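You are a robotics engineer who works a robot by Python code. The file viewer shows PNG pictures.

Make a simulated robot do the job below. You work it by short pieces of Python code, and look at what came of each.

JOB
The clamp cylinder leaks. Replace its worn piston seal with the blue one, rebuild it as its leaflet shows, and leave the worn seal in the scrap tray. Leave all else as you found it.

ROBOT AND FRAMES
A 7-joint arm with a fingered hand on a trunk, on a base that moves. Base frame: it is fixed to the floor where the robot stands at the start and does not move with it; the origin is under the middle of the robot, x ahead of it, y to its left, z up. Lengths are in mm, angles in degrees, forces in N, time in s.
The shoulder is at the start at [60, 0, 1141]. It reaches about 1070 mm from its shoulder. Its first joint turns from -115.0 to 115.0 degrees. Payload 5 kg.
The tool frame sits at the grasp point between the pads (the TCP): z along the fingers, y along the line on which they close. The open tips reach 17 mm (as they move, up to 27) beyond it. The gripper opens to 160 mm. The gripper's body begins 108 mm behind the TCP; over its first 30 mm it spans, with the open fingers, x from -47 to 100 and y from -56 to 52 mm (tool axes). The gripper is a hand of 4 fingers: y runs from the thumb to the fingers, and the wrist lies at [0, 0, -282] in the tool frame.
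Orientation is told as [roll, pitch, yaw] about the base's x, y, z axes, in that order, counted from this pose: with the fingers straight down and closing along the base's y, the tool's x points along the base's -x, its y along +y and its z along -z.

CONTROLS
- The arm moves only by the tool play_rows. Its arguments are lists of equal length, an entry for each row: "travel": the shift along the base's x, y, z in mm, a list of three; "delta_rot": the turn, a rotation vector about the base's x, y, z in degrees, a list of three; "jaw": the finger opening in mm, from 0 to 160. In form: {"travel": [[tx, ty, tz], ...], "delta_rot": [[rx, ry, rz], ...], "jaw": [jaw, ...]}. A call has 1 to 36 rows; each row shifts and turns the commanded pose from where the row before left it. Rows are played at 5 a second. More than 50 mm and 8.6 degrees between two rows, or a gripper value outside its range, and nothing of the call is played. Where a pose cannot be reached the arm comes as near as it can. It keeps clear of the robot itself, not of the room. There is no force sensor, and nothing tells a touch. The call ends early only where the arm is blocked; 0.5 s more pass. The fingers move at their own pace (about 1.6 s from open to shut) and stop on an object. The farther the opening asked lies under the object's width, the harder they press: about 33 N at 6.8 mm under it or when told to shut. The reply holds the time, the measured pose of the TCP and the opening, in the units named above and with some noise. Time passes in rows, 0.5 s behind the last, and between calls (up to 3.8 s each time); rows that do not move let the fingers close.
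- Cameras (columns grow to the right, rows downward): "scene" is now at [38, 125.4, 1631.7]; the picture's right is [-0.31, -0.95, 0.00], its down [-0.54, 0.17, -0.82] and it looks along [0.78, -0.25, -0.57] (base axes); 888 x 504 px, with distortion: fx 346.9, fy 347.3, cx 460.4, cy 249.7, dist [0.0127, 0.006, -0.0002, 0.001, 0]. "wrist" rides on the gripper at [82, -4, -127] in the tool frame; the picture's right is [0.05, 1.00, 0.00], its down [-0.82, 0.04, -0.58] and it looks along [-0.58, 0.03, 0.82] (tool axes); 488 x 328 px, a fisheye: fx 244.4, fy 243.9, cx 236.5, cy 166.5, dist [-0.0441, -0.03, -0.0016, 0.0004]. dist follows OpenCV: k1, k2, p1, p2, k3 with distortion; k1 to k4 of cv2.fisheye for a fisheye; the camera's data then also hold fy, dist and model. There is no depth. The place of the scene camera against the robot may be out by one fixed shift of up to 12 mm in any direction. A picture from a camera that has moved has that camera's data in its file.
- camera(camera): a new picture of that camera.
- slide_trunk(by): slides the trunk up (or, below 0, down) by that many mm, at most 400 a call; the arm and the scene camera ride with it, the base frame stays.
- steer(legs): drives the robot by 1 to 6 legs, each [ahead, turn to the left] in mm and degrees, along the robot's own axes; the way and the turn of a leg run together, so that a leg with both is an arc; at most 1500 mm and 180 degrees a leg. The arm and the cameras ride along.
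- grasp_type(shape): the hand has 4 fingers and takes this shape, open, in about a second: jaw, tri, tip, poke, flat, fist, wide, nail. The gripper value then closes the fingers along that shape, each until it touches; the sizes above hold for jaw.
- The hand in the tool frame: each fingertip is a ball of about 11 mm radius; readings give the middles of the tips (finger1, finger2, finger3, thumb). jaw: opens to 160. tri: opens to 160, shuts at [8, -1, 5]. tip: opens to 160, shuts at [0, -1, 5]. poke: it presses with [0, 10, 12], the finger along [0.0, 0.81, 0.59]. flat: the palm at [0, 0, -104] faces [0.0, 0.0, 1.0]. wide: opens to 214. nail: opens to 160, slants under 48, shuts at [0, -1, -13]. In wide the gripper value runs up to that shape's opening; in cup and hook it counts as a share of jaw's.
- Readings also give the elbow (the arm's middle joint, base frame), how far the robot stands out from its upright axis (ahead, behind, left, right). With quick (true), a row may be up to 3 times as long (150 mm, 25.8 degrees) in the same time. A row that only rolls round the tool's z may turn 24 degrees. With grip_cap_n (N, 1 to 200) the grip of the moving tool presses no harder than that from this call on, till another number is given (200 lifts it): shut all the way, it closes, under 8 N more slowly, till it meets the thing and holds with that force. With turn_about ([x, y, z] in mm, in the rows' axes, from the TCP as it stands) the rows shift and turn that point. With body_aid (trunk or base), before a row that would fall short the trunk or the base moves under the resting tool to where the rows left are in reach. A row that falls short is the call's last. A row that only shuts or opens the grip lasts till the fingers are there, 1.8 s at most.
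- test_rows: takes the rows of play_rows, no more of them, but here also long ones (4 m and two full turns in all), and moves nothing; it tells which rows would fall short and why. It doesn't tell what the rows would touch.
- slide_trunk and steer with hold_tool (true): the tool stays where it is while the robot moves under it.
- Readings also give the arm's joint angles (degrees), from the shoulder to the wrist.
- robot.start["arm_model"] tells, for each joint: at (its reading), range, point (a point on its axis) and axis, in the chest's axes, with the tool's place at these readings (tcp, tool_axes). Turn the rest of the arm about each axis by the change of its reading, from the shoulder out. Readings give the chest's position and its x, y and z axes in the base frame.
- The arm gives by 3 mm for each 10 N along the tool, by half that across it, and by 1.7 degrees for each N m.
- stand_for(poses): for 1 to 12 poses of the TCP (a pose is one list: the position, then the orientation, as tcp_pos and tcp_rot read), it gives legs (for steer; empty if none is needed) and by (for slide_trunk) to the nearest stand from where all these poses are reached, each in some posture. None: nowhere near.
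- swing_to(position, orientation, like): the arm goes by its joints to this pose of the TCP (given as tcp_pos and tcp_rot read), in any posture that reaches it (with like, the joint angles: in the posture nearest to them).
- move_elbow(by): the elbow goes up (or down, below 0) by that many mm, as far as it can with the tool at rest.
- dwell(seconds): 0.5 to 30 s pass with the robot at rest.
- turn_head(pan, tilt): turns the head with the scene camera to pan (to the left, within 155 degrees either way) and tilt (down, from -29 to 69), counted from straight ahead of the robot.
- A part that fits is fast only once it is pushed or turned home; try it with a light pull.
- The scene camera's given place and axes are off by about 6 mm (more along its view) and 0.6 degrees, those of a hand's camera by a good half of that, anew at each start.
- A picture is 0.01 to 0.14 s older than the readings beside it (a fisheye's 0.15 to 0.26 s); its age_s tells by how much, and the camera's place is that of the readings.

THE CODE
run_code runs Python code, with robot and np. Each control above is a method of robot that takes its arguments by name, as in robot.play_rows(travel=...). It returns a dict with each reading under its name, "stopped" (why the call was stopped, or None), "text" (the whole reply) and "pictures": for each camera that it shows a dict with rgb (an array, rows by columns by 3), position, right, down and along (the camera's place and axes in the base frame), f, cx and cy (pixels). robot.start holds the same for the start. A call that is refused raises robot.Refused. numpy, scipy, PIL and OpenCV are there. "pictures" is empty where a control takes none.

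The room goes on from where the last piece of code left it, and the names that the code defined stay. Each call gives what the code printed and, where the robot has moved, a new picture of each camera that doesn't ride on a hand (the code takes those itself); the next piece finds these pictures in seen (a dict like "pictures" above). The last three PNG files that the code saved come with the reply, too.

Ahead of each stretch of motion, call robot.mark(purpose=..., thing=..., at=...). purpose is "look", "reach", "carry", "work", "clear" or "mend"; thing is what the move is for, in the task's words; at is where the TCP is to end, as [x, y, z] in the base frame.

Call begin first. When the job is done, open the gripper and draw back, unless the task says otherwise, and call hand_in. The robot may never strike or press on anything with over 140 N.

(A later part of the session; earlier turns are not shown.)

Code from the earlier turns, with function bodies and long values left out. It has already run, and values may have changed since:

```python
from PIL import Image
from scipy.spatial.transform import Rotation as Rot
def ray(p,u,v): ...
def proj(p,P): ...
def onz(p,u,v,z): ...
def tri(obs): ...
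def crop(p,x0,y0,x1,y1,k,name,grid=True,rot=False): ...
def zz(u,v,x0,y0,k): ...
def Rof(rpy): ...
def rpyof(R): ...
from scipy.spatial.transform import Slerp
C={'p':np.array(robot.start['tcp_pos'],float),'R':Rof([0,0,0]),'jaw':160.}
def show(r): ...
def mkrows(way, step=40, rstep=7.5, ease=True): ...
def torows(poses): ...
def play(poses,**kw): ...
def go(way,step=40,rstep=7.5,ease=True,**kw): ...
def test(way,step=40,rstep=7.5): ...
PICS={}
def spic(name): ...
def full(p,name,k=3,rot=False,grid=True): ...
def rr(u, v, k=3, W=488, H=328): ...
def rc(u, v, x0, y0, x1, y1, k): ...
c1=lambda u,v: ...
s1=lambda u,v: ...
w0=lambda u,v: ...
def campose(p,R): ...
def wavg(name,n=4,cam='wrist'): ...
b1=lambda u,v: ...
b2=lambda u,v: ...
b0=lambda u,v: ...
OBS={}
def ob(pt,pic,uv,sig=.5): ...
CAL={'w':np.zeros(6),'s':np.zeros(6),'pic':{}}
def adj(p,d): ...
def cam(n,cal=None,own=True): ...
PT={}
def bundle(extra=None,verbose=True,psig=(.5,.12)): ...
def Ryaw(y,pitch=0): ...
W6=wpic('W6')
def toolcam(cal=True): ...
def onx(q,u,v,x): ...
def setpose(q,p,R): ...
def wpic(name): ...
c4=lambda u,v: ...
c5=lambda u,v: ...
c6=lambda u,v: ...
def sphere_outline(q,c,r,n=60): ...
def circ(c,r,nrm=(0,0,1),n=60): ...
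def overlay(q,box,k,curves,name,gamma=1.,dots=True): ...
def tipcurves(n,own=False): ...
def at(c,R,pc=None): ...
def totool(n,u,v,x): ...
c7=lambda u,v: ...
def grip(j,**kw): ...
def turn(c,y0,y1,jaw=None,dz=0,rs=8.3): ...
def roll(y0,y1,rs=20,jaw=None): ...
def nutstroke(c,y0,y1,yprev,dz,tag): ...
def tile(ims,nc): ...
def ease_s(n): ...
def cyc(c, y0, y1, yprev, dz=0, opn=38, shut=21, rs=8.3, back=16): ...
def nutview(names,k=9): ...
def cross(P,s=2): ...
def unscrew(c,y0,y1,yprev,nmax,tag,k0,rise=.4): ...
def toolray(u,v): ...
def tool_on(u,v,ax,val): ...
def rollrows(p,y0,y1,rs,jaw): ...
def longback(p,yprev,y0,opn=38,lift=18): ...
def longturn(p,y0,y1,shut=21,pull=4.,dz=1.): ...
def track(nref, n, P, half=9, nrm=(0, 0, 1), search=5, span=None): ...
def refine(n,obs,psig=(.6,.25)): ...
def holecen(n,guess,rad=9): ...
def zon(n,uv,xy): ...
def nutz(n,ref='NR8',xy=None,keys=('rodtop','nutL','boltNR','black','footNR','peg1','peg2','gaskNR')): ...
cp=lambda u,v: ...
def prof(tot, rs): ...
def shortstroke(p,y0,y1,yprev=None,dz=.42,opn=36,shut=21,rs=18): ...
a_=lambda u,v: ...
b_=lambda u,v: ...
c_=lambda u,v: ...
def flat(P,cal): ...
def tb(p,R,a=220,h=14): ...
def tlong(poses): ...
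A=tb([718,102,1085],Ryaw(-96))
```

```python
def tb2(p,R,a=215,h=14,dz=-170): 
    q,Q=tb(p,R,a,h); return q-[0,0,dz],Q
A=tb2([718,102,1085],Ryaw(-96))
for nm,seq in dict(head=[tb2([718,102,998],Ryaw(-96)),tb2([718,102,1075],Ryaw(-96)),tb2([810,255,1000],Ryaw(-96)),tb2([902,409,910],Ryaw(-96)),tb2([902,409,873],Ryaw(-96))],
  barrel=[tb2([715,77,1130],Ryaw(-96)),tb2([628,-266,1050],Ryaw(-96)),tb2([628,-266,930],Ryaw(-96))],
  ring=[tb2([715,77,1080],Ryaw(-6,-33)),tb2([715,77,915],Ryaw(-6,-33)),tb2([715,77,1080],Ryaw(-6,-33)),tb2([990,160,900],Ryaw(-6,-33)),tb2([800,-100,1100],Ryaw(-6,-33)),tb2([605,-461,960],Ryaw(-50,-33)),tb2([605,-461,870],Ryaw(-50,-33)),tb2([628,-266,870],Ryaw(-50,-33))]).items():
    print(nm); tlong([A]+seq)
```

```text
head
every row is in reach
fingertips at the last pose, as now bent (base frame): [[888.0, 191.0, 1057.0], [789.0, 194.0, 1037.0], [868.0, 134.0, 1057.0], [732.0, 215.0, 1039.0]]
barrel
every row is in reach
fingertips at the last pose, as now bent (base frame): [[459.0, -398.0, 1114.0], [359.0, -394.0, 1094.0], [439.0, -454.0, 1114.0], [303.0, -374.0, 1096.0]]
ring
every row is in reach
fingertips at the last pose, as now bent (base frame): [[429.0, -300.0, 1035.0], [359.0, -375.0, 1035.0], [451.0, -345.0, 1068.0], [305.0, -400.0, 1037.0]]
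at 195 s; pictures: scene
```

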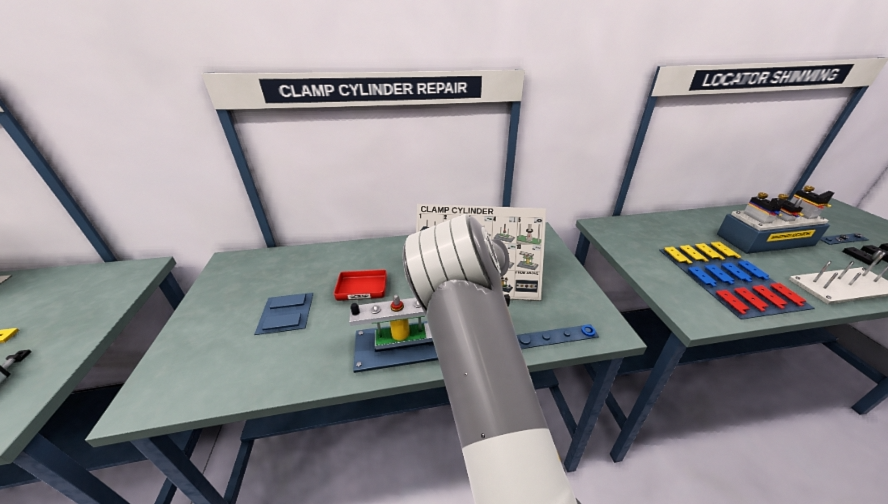

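```python
robot.mark(purpose='reach',thing='cylinder head',at=[718,102,1090])
r=go([([643,-135,915],None,38),([665,-70,1025],None,80),([700,40,1088],None,130),([718,102,1095],None,160)],step=44)
r=robot.grasp_type(shape='jaw'); C['jaw']=160.
r=robot.steer(legs=[[215,14]],hold_tool=True); show(r); print(r['text'])
r=robot.slide_trunk(by=-170,hold_tool=True); show(r); print(r['text'])
wpic('H0'); full(PICS['H0'],'a.png')
```

```text
{'stopped': None, 'time_s': 197.1, 'tcp_pos': [717.5, 100.4, 1095.4], 'tcp_rot': [0.1, -0.1, -95.4], 'finger_gap': 147.0, 'joint angles': [-28.4, 42.7, -36.5, 63.5, -5.4, 96.9, -28.3], 'elbow': [323.4, 112.5, 1404.1]}
{'stopped': None, 'time_s': 203.1, 'tcp_pos': [717.3, 102.1, 1095.3], 'tcp_rot': [0.2, 0.0, -95.5], 'finger_gap': 159.0, 'joint angles': [-38.8, 9.2, -49.1, 111.0, -13.0, 74.2, -14.6], 'elbow': [348.4, 94.2, 1518.0]}
time_s: 203.1
tcp_pos: [717.3, 102.1, 1095.3]
tcp_rot: [0.2, 0.0, -95.5]
finger_gap: 159.0
shape: jaw
fingertips: [[29.2, 89.7, 5.5], [0.3, 91.3, 6.1], [-30.1, 90.8, 6.6], [-0.5, -92.2, 3.5]]
joint angles: [-38.8, 9.2, -49.1, 111.0, -13.0, 74.2, -14.6]
elbow: [348.4, 94.2, 1518.0]
trunk travel left (down, up): [-750.0, 240.0]
robot x, y, heading: [214.4, 24.1, 14.2]
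stands out: [616.0, 302.0, 345.0, 345.0]
chest position: [213.5, 27.4, 1141.2]
chest axes: [[0.9697, 0.2442, 0.0004], [-0.2442, 0.9697, 0.0], [-0.0004, -0.0001, 1.0]]
head pan, tilt: [-17.8, 34.8]
{'stopped': None, 'time_s': 206.2, 'tcp_pos': [717.0, 103.1, 1096.3], 'tcp_rot': [0.2, 0.0, -95.5], 'finger_gap': 159.0, 'joint angles': [-40.2, 3.2, -48.7, 90.6, -30.9, 105.5, -22.3], 'elbow': [325.0, 61.9, 1355.5]}
time_s: 206.2
tcp_pos: [717.0, 103.1, 1096.3]
tcp_rot: [0.2, 0.0, -95.5]
finger_gap: 159.0
shape: jaw
fingertips: [[29.2, 89.7, 5.5], [0.3, 91.3, 6.1], [-30.1, 90.8, 6.6], [-0.5, -92.2, 3.5]]
joint angles: [-40.2, 3.2, -48.7, 90.6, -30.9, 105.5, -22.3]
elbow: [325.0, 61.9, 1355.5]
trunk travel left (down, up): [-580.0, 410.0]
robot x, y, heading: [214.4, 24.1, 14.2]
stands out: [617.0, 302.0, 345.0, 345.0]
chest position: [214.1, 26.3, 971.2]
chest axes: [[0.9698, 0.2437, -0.0001], [-0.2437, 0.9698, -0.0001], [0.0, 0.0001, 1.0]]
head pan, tilt: [-17.8, 34.8]
at 206 s; pictures: scene, a.png
```

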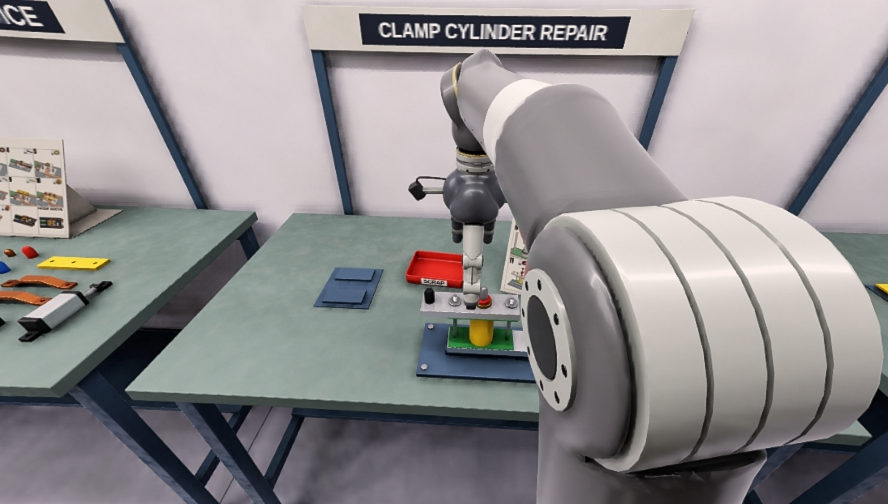

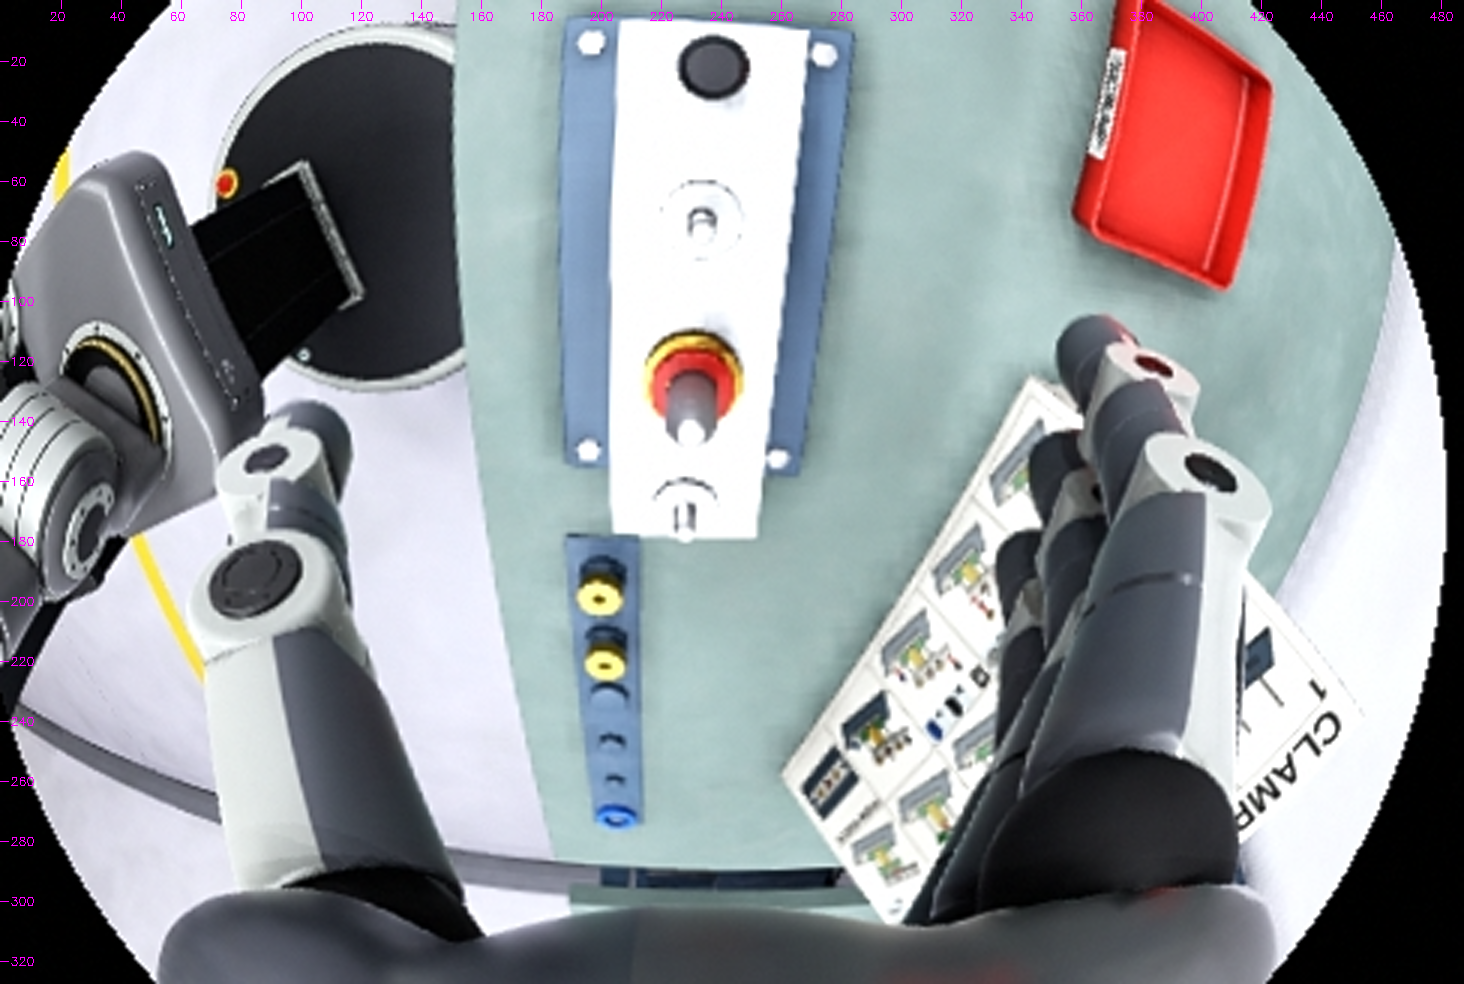

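```python
q=cam('H0',own=False)
for k,uv in dict(rodtop=(689,432),black=(714,66),boltNL=(591,41),boltFL=(824,53),boltNR=(588,450),boltFR=(777,458),headNR=(613,533),headFR=(756,538),headNL=(618,18),headFL=(809,30)).items():
    print(k,(np.array(w0(*uv))-proj(q,PT[k])[0]).round(1)); ob(k,'H0',w0(*uv),.5)
AX=np.array([np.sin(np.radians(6.35)),np.cos(np.radians(6.35)),0]); ACR=np.array([AX[1],-AX[0],0])
O=np.array([715.4,77.0,0])
YH=-96.7
HG=O+25*AX+[0,0,997]+0.4*ACR
print(HG)
robot.mark(purpose='reach',thing='cylinder head',at=list(HG))
r=go([(HG+[0,0,50],Ryaw(YH),100),(HG+[0,0,18],None,72),(HG,None,72)],step=20)
r=play([(C['p'],C['R'],72)]); print(r['fingertips'])
wpic('H1')
def headbox(z=999,o=O,ax=None,s0=-70,s1=120,w=28):
    ax=AX if ax is None else ax; ac=np.array([ax[1],-ax[0],0]); c=[o+s*ax+t*ac+[0,0,z] for s,t in [(s0,-w),(s1,-w),(s1,w),(s0,w),(s0,-w)]]
    return np.vstack([np.linspace(c[i],c[i+1],40) for i in range(4)])
overlay(cam('H1'),(110,0,360,260),5,[headbox(),circ(PT['rodtop'],4),circ(PT['black'],6)],'a.png',1.5)
S=spic('SH1'); crop(S,405,255,545,385,9,'b.png')
```

```text
rodtop [-0.2 -1.3]
black [ 0.1 -2.1]
boltNL [-0.2 -1.7]
boltFL [-0.4 -1.3]
boltNR [-0.4 -0.6]
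boltFR [-0.2 -0.5]
headNR [ 0.5 -0.3]
headFR [ 0.8 -0.8]
headNL [-0.7 -2.6]
headFL [ 0.  -2.2]
[718.56258752 101.80237973 997.        ]
{'stopped': None, 'time_s': 207.9, 'tcp_pos': [717.9, 104.0, 996.8], 'tcp_rot': [0.0, 0.0, -96.2], 'finger_gap': 82.2, 'joint angles': [-38.8, 4.8, -47.4, 103.7, -21.7, 86.9, -14.8], 'elbow': [331.8, 68.8, 1354.5]}
{'stopped': None, 'time_s': 208.6, 'tcp_pos': [718.0, 104.0, 997.1], 'tcp_rot': [0.1, 0.0, -96.2], 'finger_gap': 71.8, 'joint angles': [-38.8, 4.7, -47.4, 103.7, -21.7, 86.8, -14.7], 'elbow': [331.8, 68.8, 1354.5]}
[[30.1, 46.3, 6.3], [0.9, 46.7, 6.0], [-29.9, 45.7, 6.4], [-0.2, -50.9, 4.0]]
at 209 s; pictures: scene, a.png, b.png
```

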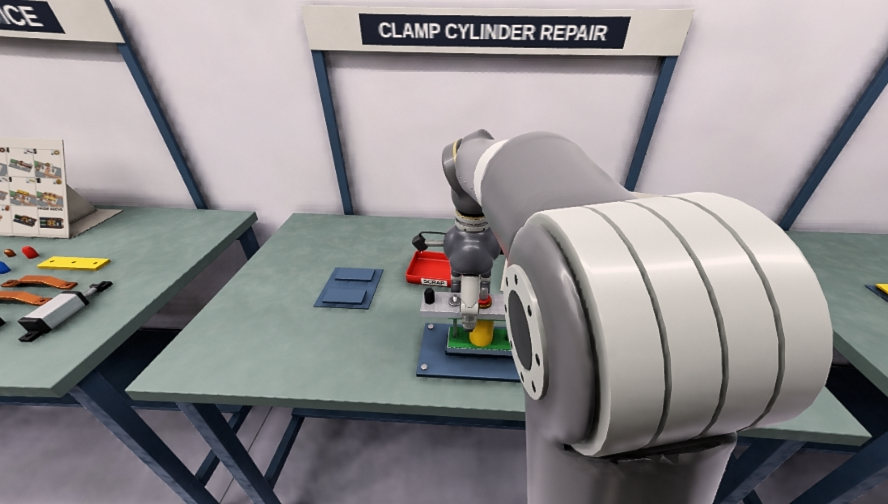

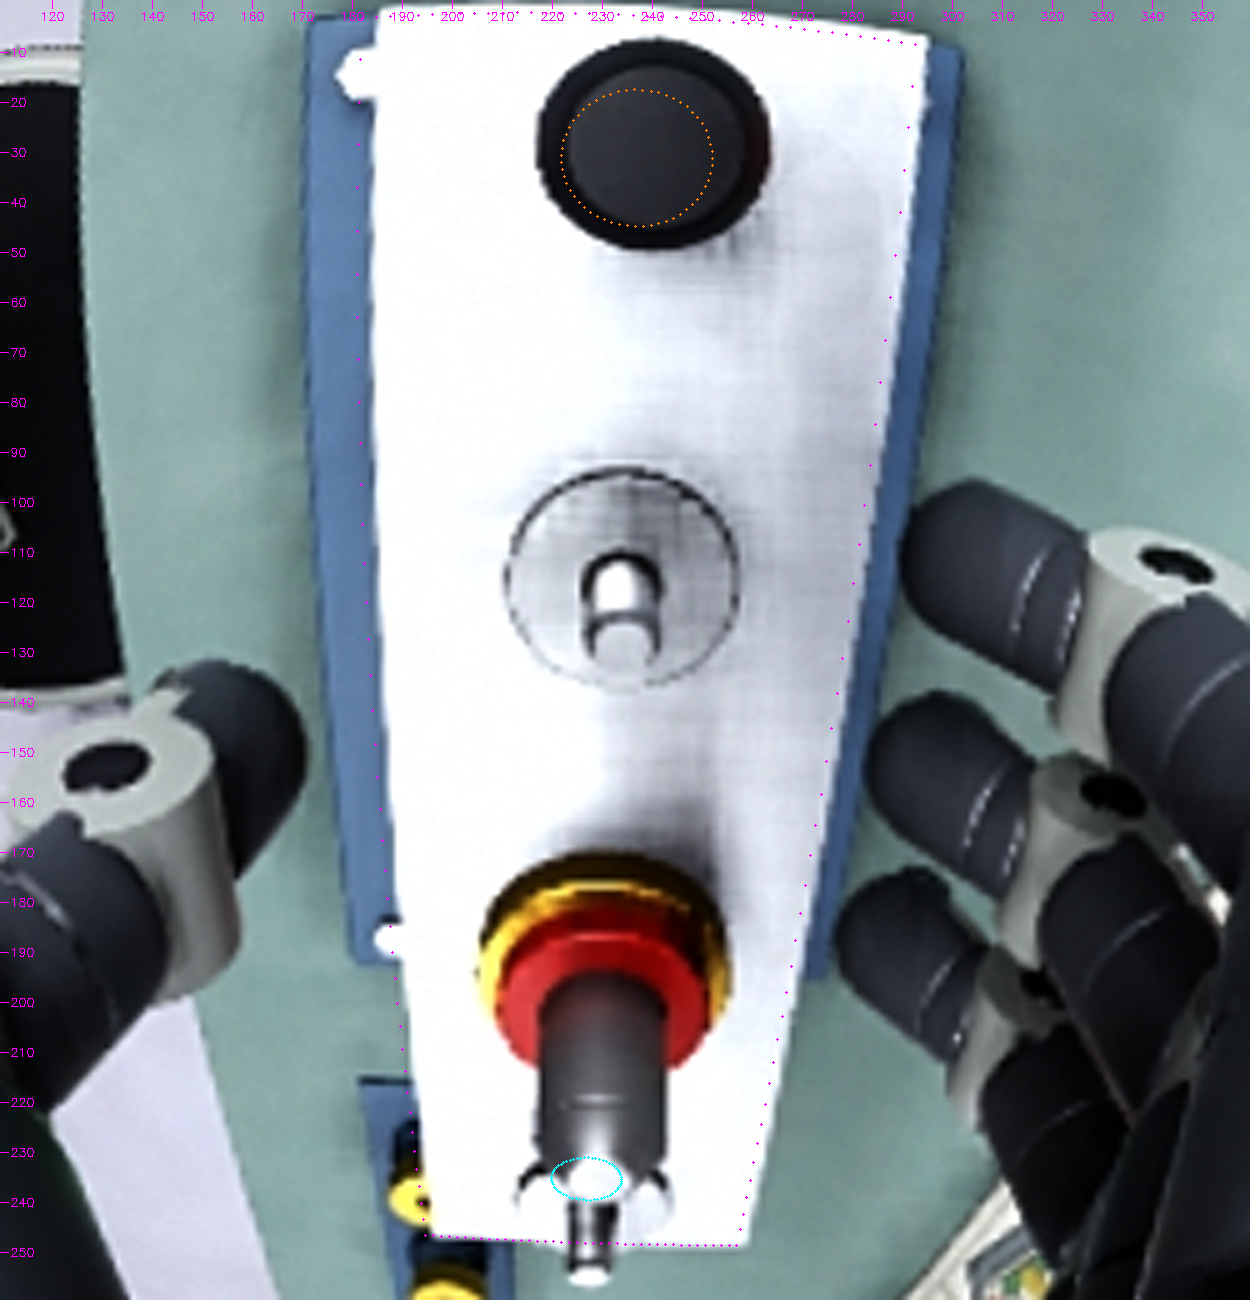

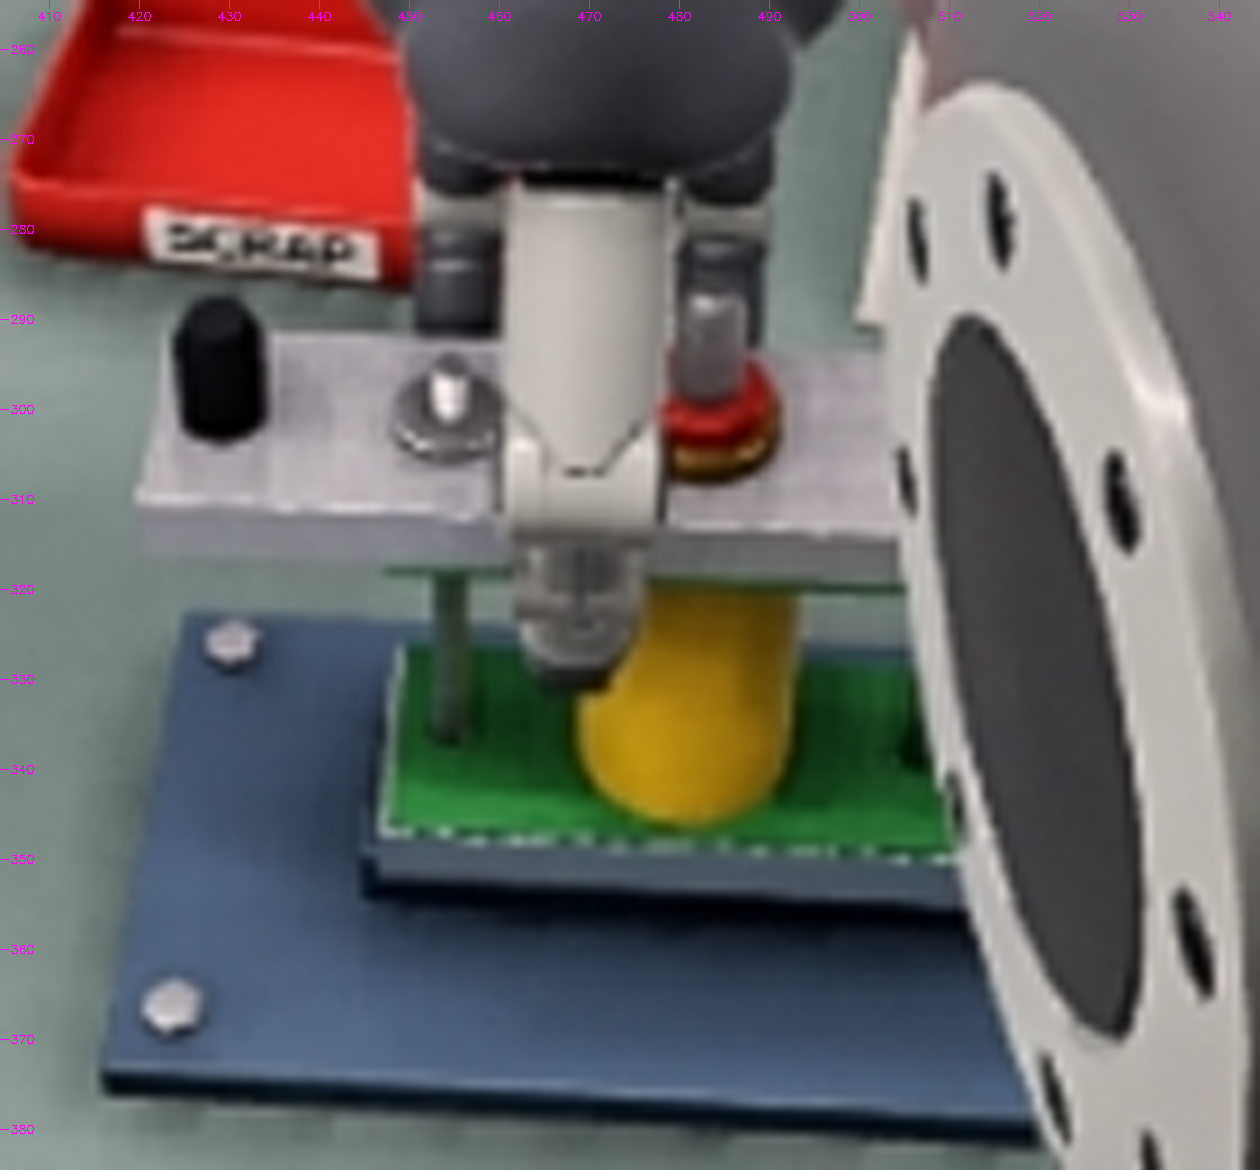

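```python
c_=lambda u,v: zz(u,v,110,0,5)
H1o=dict(headNL=(381,11),headFL=(928,37),headNR=(425,1235),headFR=(746,1245),black=(654,146),rodtop=(597,1180))
for k,uv in H1o.items(): ob(k,'H1',c_(*uv),.5)
ob('tieL','H1',c_(621,649),.5); ob('tieR','H1',c_(590,1273),.5)
ob('tieL','H0',w0(701,229),.6); ob('tieR','H0',w0(684,534),.7)
ob('tieL','NLl',zz(838,470,225,35,12),.5); ob('tieR','NRl',zz(430,598,215,80,14),.4)
bundle(extra=flat,verbose=['nutL','nutR','tieL','tieR','rodtop','black','headNL','headFL','headNR','headFR','boltNL'],psig=(.8,.15))
def hand(n):
    q=cam(n); A=np.stack([q['right'],q['down'],q['along']],1)
    t=dict(W6); setpose(t,[0,0,0],np.eye(3)); t=adj(t,CAL['w']); B=np.stack([t['right'],t['down'],t['along']],1)
    R=A@B.T; return q['position']-R@t['position'],R
def intool(n,P):
    p,R=hand(n); return (np.array(P)-p)@R
for n in ('H0','H1'): p,R=hand(n); print(n,p.round(2),rpyof(R).round(2),PICS[n]['tp'],PICS[n]['cmd'][0])
for k in ('headNL','headFL','headNR','headFR'): print(k,intool('H1',PT[k]).round(1))
```

```text
w [ 3.36  0.07 -2.56 -0.29  0.43  0.35] +- [0.37 1.18 1.47 0.08 0.09 0.11] s [  4.49 -11.32  -4.23  -0.03  -0.16  -0.92] cost 120.7 387
boltNL [673.4 197.2 866. ] [0.7 0.7 2.2] {'W1': 0.1, 'W2': 0.2, 'W0': 0.3, 'S1': 0.4, 'NL2': 0.4, 'H0': 0.3}
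nutL [ 721.8  131.8 1018.8] [0.4 0.5 1.9] {'W1': 0.3, 'W2': 0.6, 'S1': 0.5, 'W5': 0.1, 'W6': 0.3, 'NRl': 0.2, 'NL0': 0.3}
nutR [ 709.5   22.4 1018.7] [0.4 0.3 1.9] {'W1': 0.5, 'S1': 0.4, 'W4': 0.1, 'W5': 0.1, 'W6': 0.1, 'W7': 0.2}
headNL [701.2 199.2 998.7] [0.5 0.5 1.9] {'W1': 0.9, 'W2': 0.1, 'S1': 0.6, 'W5': 0.2, 'W6': 0.4, 'NL0': 0.1, 'NL2': 0.3, 'H0': 0.8, 'H1': 0.9}
headNR [679.9  10.4 998.9] [0.4 0.4 1.9] {'W1': 0.6, 'W2': 0.4, 'S1': 0.3, 'W4': 0.3, 'W5': 0.1, 'W6': 0.2, 'W7': 1.0, 'H0': 0.8, 'H1': 0.8}
rodtop [ 715.5   77.2 1039.3] [0.3 0.4 1.9] {'W1': 0.3, 'W2': 0.3, 'W4': 0.2, 'W5': 0.1, 'W6': 0.1, 'W7': 0.6, 'NRl': 0.9, 'NLl': 1.5, 'H0': 0.3, 'H1': 0.5}
black [ 727.4  182.  1025.8] [0.5 0.5 1.9] {'W1': 1.4, 'W2': 0.3, 'W5': 0.3, 'W6': 0.2, 'NRl': 1.4, 'NL0': 0.6, 'NLl': 0.2, 'H0': 0.3, 'H1': 0.1}
headFR [736.1   4.1 998.7] [0.4 0.4 1.9] {'W4': 0.4, 'W5': 0.4, 'W6': 0.2, 'NL0': 0.1, 'H0': 0.6, 'H1': 0.3}
headFL [756.7 193.3 998.7] [0.5 0.6 2. ] {'W5': 0.2, 'W6': 0.4, 'NRl': 0.7, 'NL0': 0.5, 'NLl': 0.4, 'H0': 0.1, 'H1': 0.5}
tieL [ 721.9  132.  1017.4] [0.4 0.6 2.1] {'H1': 0.1, 'H0': 0.8, 'NLl': 0.3}
tieR [ 710.3   22.4 1016.4] [0.5 0.6 2. ] {'H1': 0.6, 'H0': 0.8, 'NRl': 0.3}
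H0 [ 717.06  101.6  1095.47] [ 2.700e-01 -6.000e-02 -9.557e+01] [ 717.   103.1 1096.3] [ 718.  102. 1095.]
H1 [716.98 103.45 996.78] [ 3.000e-02 -0.000e+00 -9.607e+01] [718.  104.  997.1] [718.56258752 101.80237973 997.        ]
headNL [ 93.5 -25.8  -2. ]
headFL [93.5 30.  -1.9]
headNR [-96.4 -27.   -2.2]
headFR [-96.8  29.5  -1.9]
at 209 s; pictures: none, as the robot has not moved
```

```python
C['p']=C['p']+[-1.2,1.4,0]
p=C['p']+2.3*ACR
r=play([(p,C['R'],68),(p,C['R'],47),(p,C['R'],47)]); print(r['fingertips'],C['p'])
wpic('H2'); HGRIP=(C['p'].copy(),C['R'].copy())
robot.mark(purpose='carry',thing='cylinder head',at=[902,409,875])
r=play([(p+[0,0,z],C['R'],47) for z in (2,4.5,7,8,8)]); print(r['fingertips'],C['p'])
wpic('H3')
a=overlay(cam('H2'),(140,0,330,265),4,[headbox()],None,1.5);b=overlay(cam('H3'),(140,0,330,265),4,[headbox()],None,1.5)
Image.fromarray(tile([a,b],2)).save('a.png')
S=spic('SH3'); crop(S,405,255,545,385,9,'b.png')
```

```text
{'stopped': None, 'time_s': 210.3, 'tcp_pos': [718.4, 102.6, 996.7], 'tcp_rot': [0.1, 0.0, -96.2], 'finger_gap': 51.8, 'joint angles': [-38.5, 5.2, -47.5, 103.4, -21.3, 86.8, -15.2], 'elbow': [332.9, 72.9, 1355.8]}
[[30.3, 36.6, 5.9], [-0.8, 35.1, 5.7], [-30.3, 35.4, 6.1], [-1.3, -37.8, 2.9]] [719.6484766 102.9479959 997.       ]
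{'stopped': None, 'time_s': 211.5, 'tcp_pos': [720.4, 102.9, 1003.4], 'tcp_rot': [0.1, 0.0, -96.2], 'finger_gap': 51.2, 'joint angles': [-38.4, 4.9, -47.4, 102.5, -22.1, 88.1, -15.6], 'elbow': [333.4, 70.0, 1354.7]}
[[30.3, 36.6, 5.9], [-0.8, 35.1, 5.7], [-30.3, 35.4, 6.1], [-0.1, -38.3, 4.4]] [ 719.6484766  102.9479959 1005.       ]
at 212 s; pictures: scene, a.png, b.png
```

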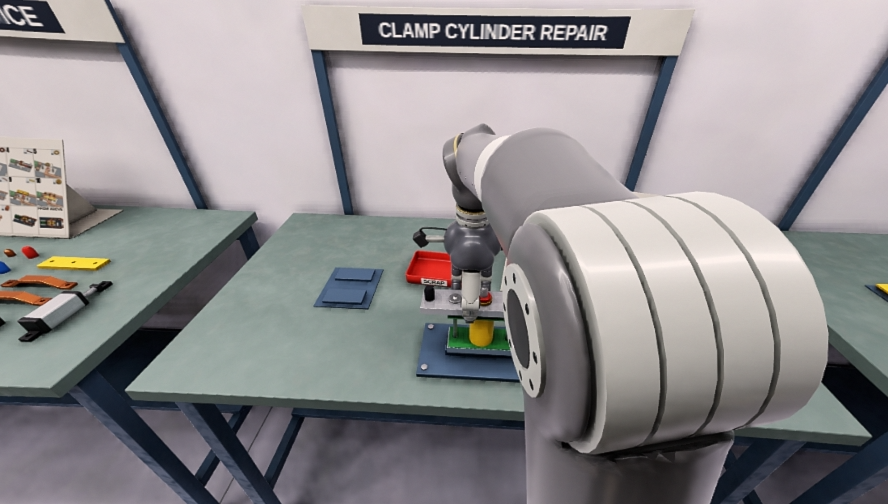

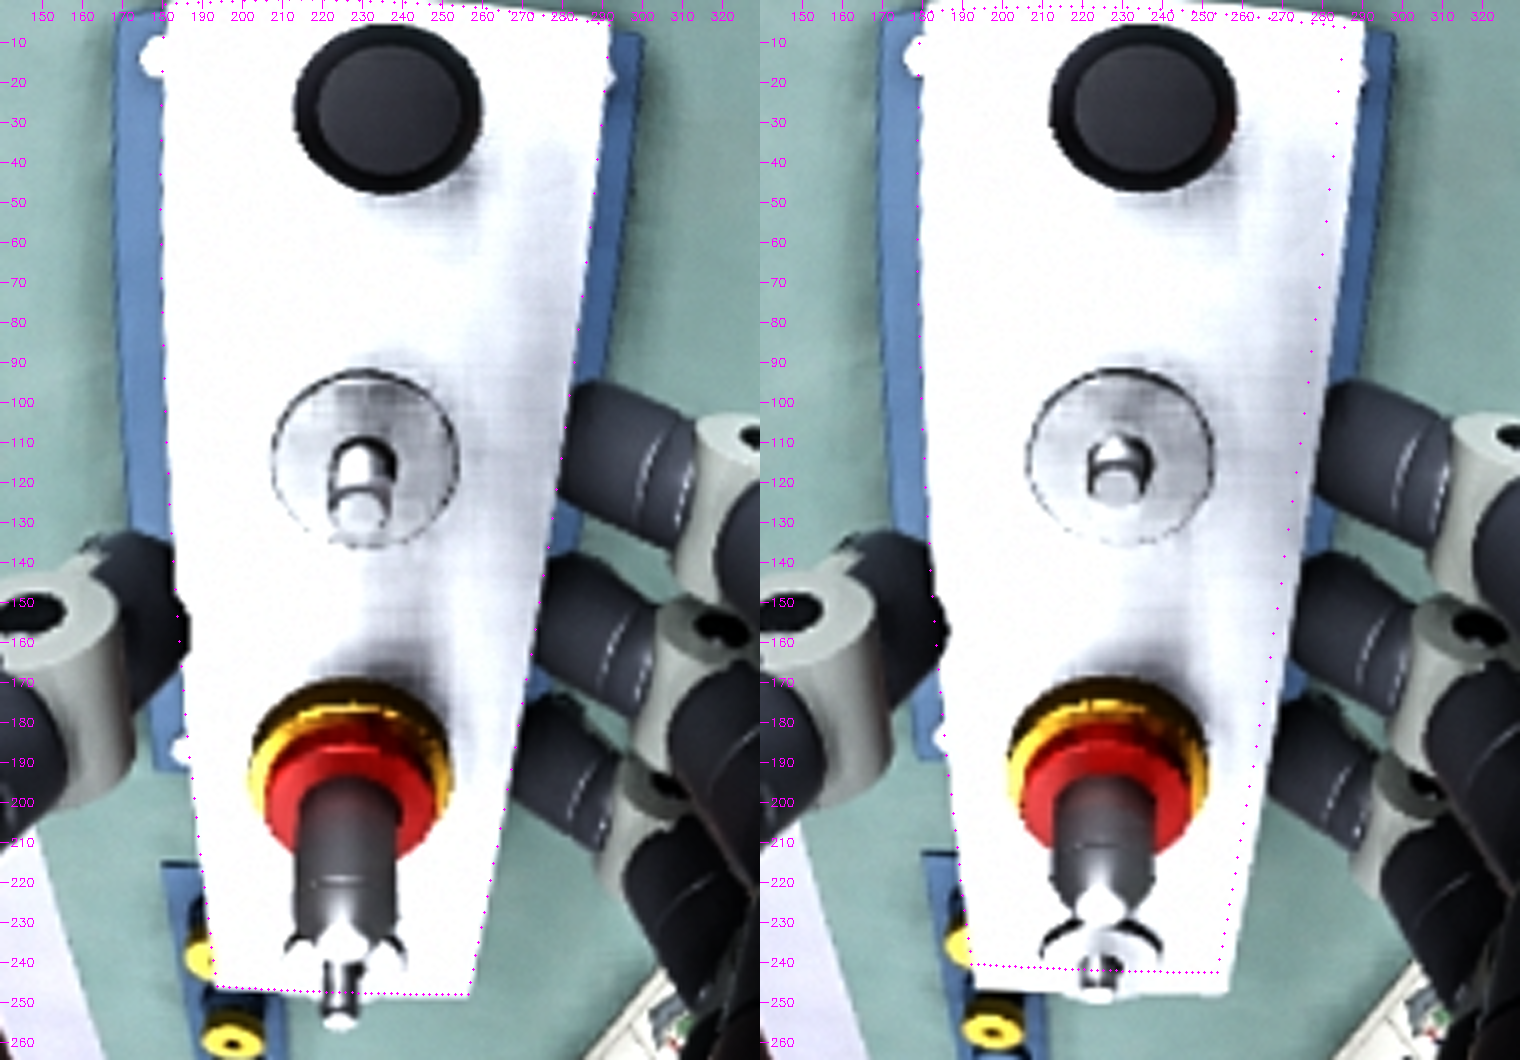

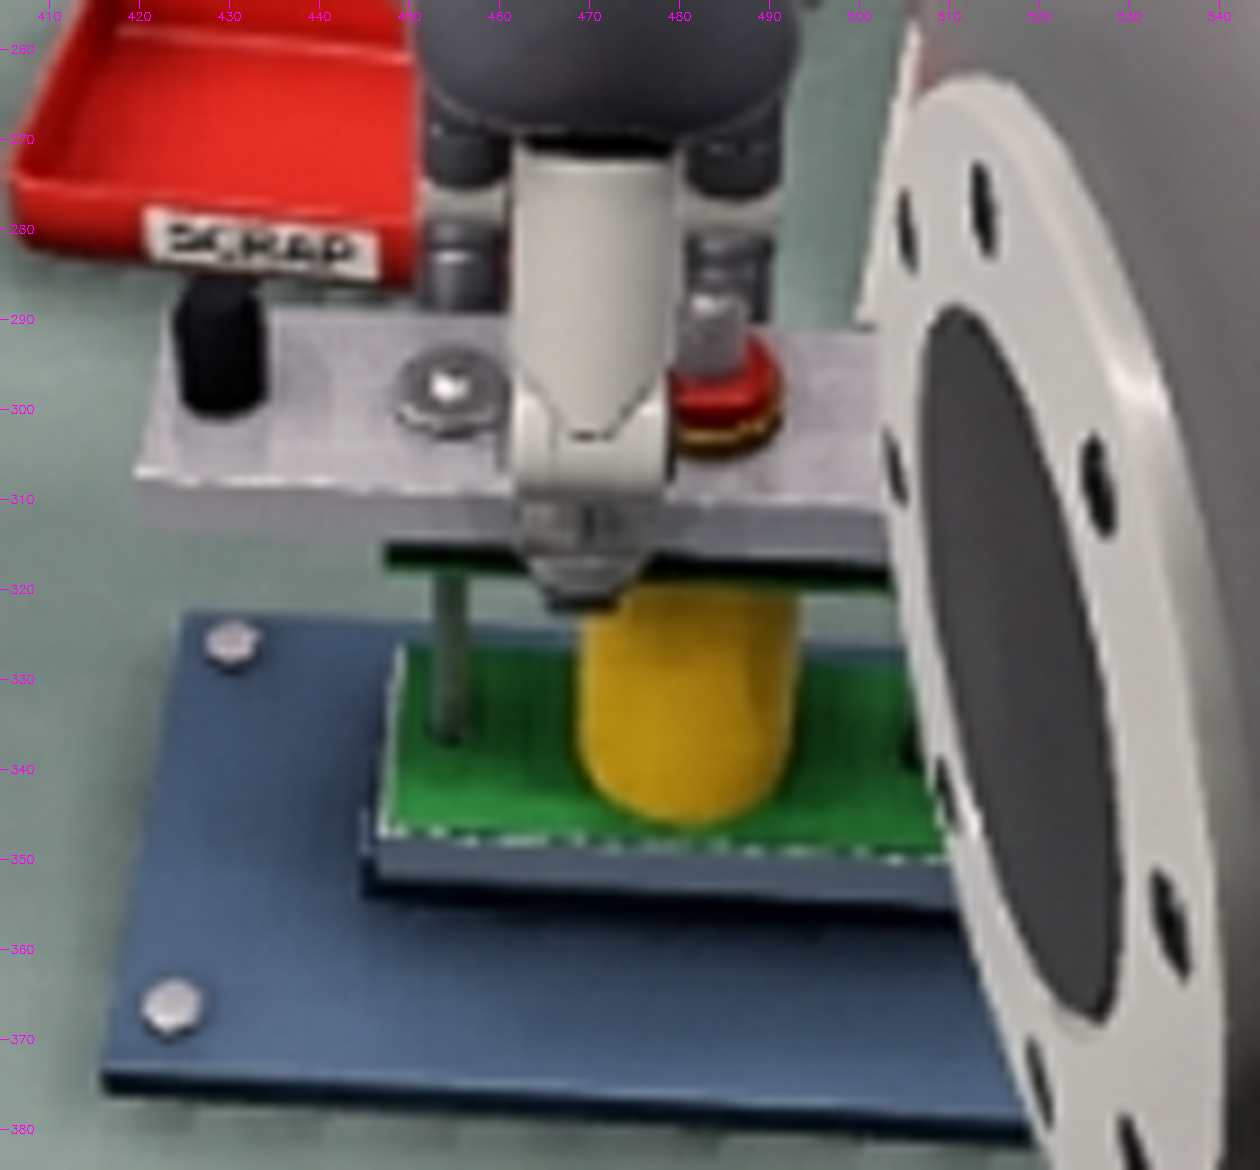

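```python
r=go([(p+[0,0,72],None,47)],step=7); print(r['fingertips'],C['p'])
r=play([(C['p'],C['R'],47)])
wpic('H4')
a=overlay(cam('H4'),(140,0,330,265),6,[],'a.png',1.8)
S=spic('SH4'); crop(S,405,235,545,385,9,'b.png')
```

```text
{'stopped': None, 'time_s': 214.0, 'tcp_pos': [720.6, 100.6, 1068.8], 'tcp_rot': [0.1, 0.0, -96.1], 'finger_gap': 51.2, 'joint angles': [-37.9, 3.6, -46.6, 94.0, -28.4, 100.4, -19.8], 'elbow': [325.0, 63.1, 1357.8]}
[[30.3, 36.6, 5.9], [0.4, 36.5, 6.5], [-30.3, 35.4, 6.1], [-0.1, -38.3, 4.4]] [ 719.6484766  102.9479959 1069.       ]
{'stopped': None, 'time_s': 214.3, 'tcp_pos': [720.6, 100.7, 1068.5], 'tcp_rot': [0.0, 0.0, -96.1], 'finger_gap': 51.2, 'joint angles': [-37.9, 3.6, -46.6, 94.0, -28.4, 100.4, -19.8], 'elbow': [325.0, 63.1, 1357.8]}
at 214 s; pictures: scene, a.png, b.png
```

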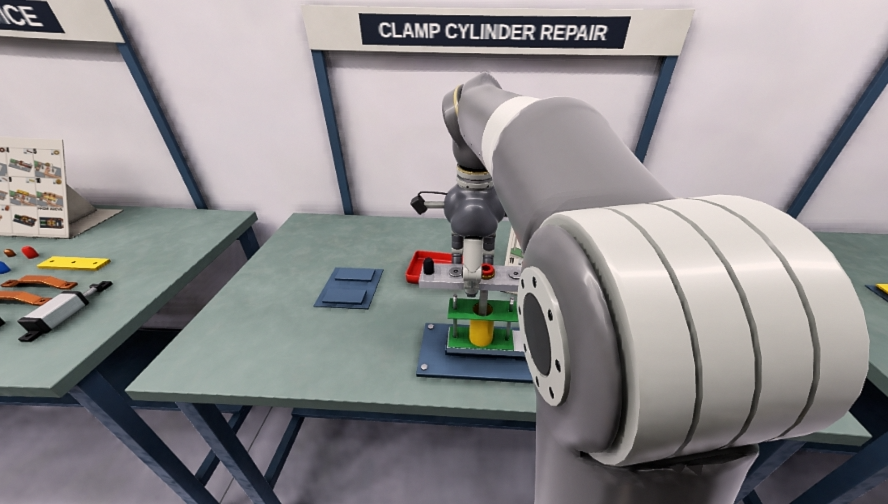

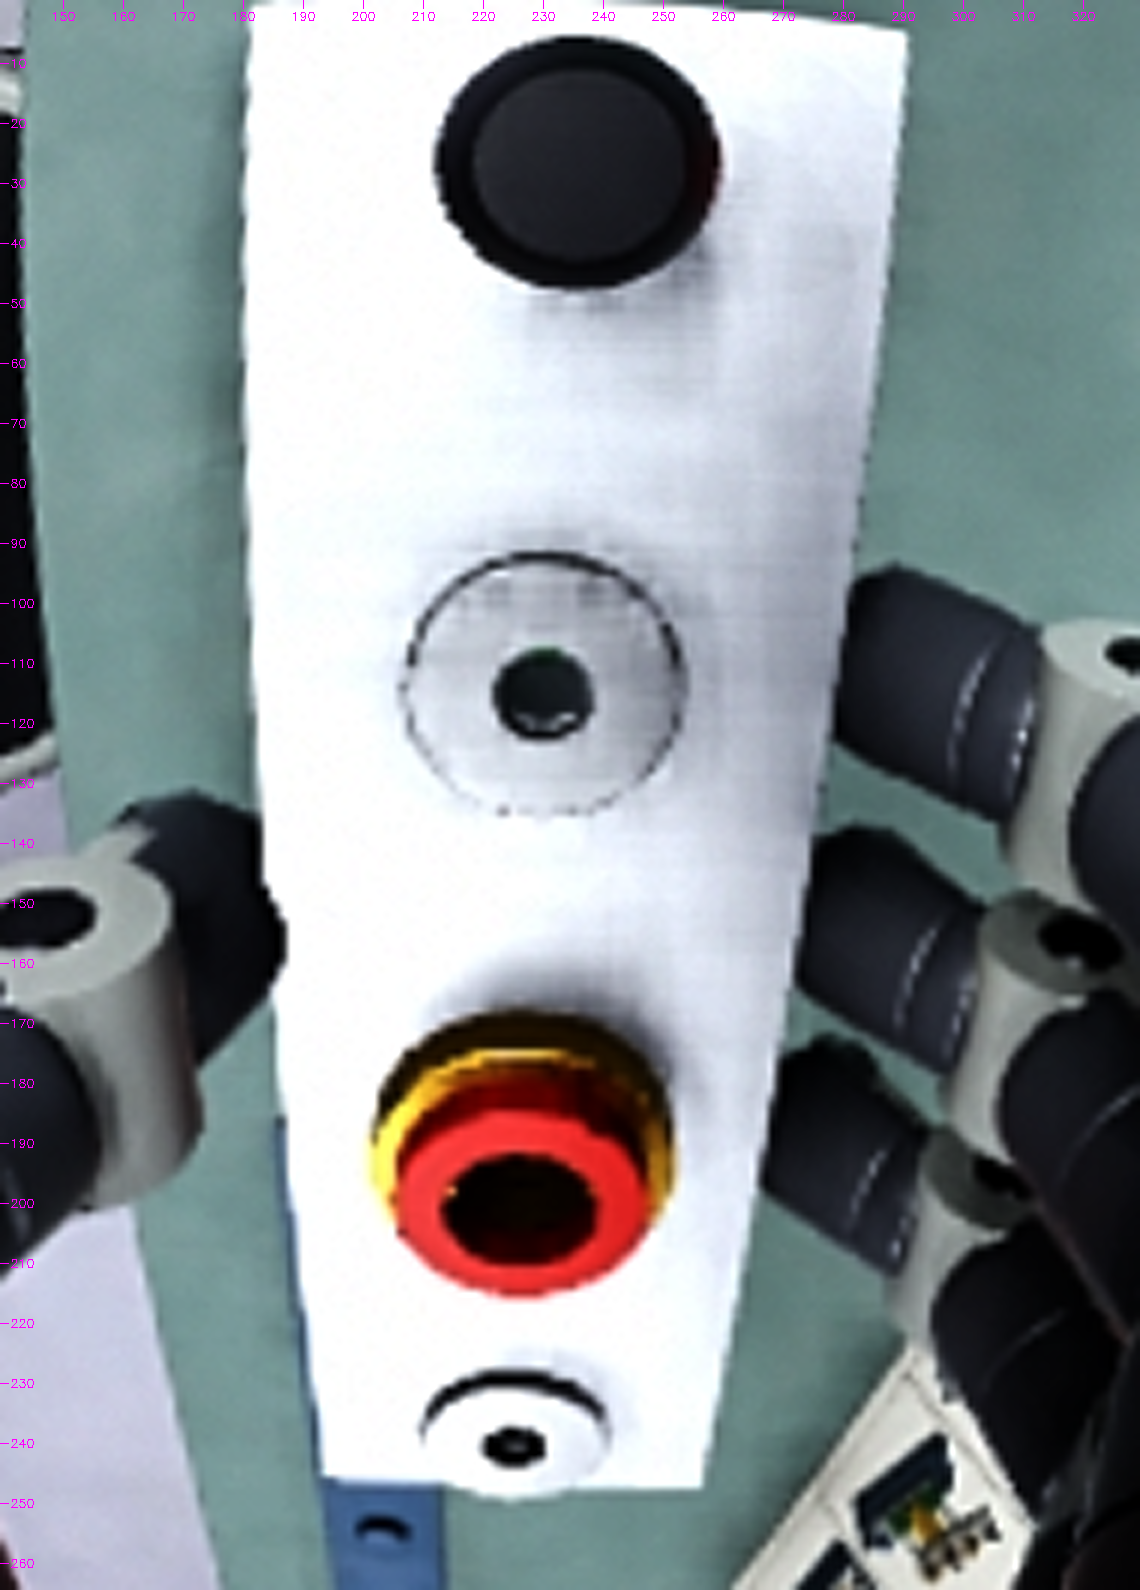

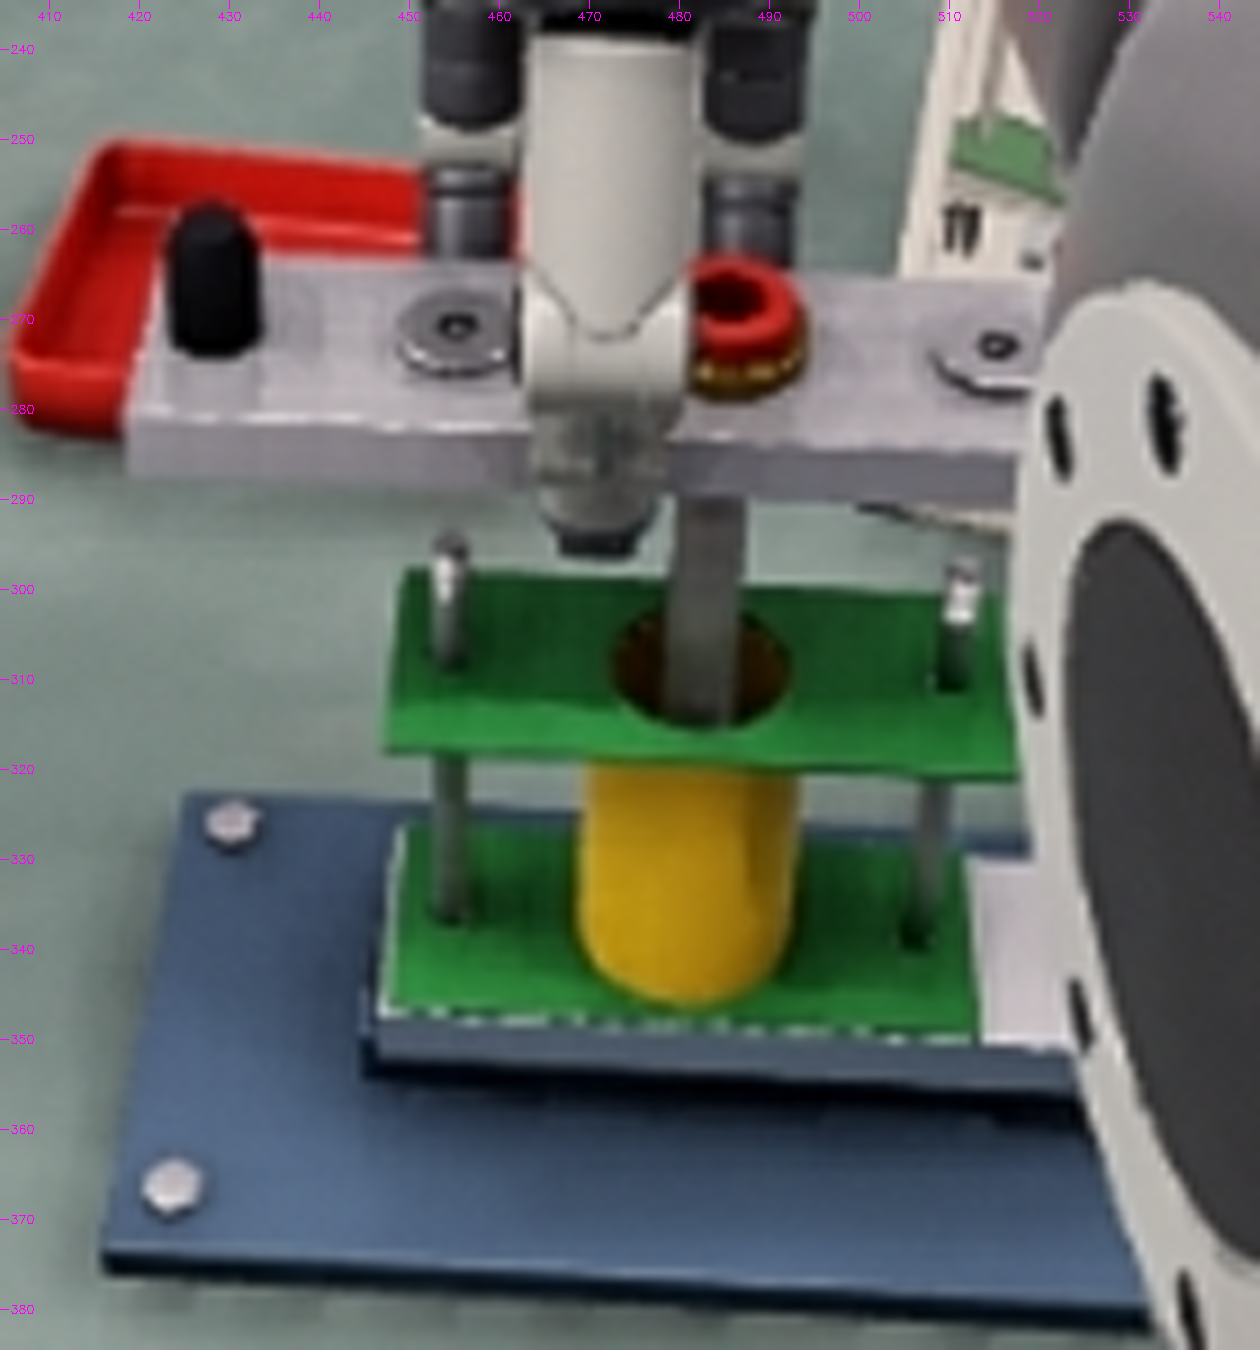

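```python
def spline(way,n=None,step=28,jaw=None):
    from scipy.interpolate import CubicSpline
    P=np.array([C['p']]+[np.array(w[0],float) for w in way]); Rs=[C['R']];J=[C['jaw']]
    for w in way: Rs.append(Rs[-1] if w[1] is None else w[1]); J.append(J[-1] if w[2] is None else w[2])
    L=np.array([max(np.linalg.norm(P[i+1]-P[i]),np.degrees(Rot.from_matrix(Rs[i+1]@Rs[i].T).magnitude())*step/7.2,1e-3) for i in range(len(way))])
    T=np.r_[0,np.cumsum(L)]
    from scipy.interpolate import PchipInterpolator
    cs=PchipInterpolator(T,P); sl=Slerp(T,Rot.from_matrix(np.array(Rs)))
    n=n or int(np.ceil(T[-1]/step))+3
    w=np.ones(n); 
    for i,f in enumerate((.25,.55,.85)):
        if n>2*i+2: w[i]=min(w[i],f); w[-1-i]=min(w[-1-i],f*.9)
    s=np.minimum(np.cumsum(w)/w.sum()*T[-1],T[-1])
    return [(cs(t),sl(t).as_matrix(),float(np.interp(t,T,J))) for t in s]
RP=np.array([902.3,409.0,875.5])
ps=spline([(p+[3,12,84],None,None),([765,190,1075],None,None),([860,350,975],None,None),(RP+[-1,-3,45],None,None),(RP+[0,0,25],None,None)])
print(robot.test_rows(**torows(ps))['text'][:200])
r=play(ps+[ps[-1]]); print(C['p'])
wpic('H5')
def rect(c,z): 
    c=[np.array([*PT[k][:2],z]) if isinstance(k,str) else np.array([*k[:2],z]) for k in c]; c.append(c[0]); return np.vstack([np.linspace(c[i],c[i+1],30) for i in range(len(c)-1)])
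r1FL=PT['r1NL']+PT['r1FR']-PT['r1NR']
overlay(cam('H5'),(90,0,400,300),4,[rect(['r1NR','r1NL',r1FL,'r1FR'],861),rect(['restNR','restNL','restFL','restFR'],853)],'a.png',1.2)
S=spic('SH5'); crop(S,290,220,410,330,10,'b.png')
```

```text
every row is in reach
fingertips at the last pose, as now bent (base frame): [[942.0, 433.0, 894.0], [938.0, 404.0, 894.0], [934.0, 374.0, 894.0], [865.0, 412.0, 896.0]]
{'stopped': None, 'time_s': 218.7, 'tcp_pos': [903.0, 408.5, 900.1], 'tcp_rot': [0.0, 0.0, -96.1], 'finger_gap': 51.2, 'joint angles': [-28.2, 56.6, -35.4, 40.6, -5.4, 107.4, -8.0], 'elbow': [537.2, 251.2, 1155.8]}
[902.3 409.  900.5]
at 219 s; pictures: scene, a.png, b.png
```

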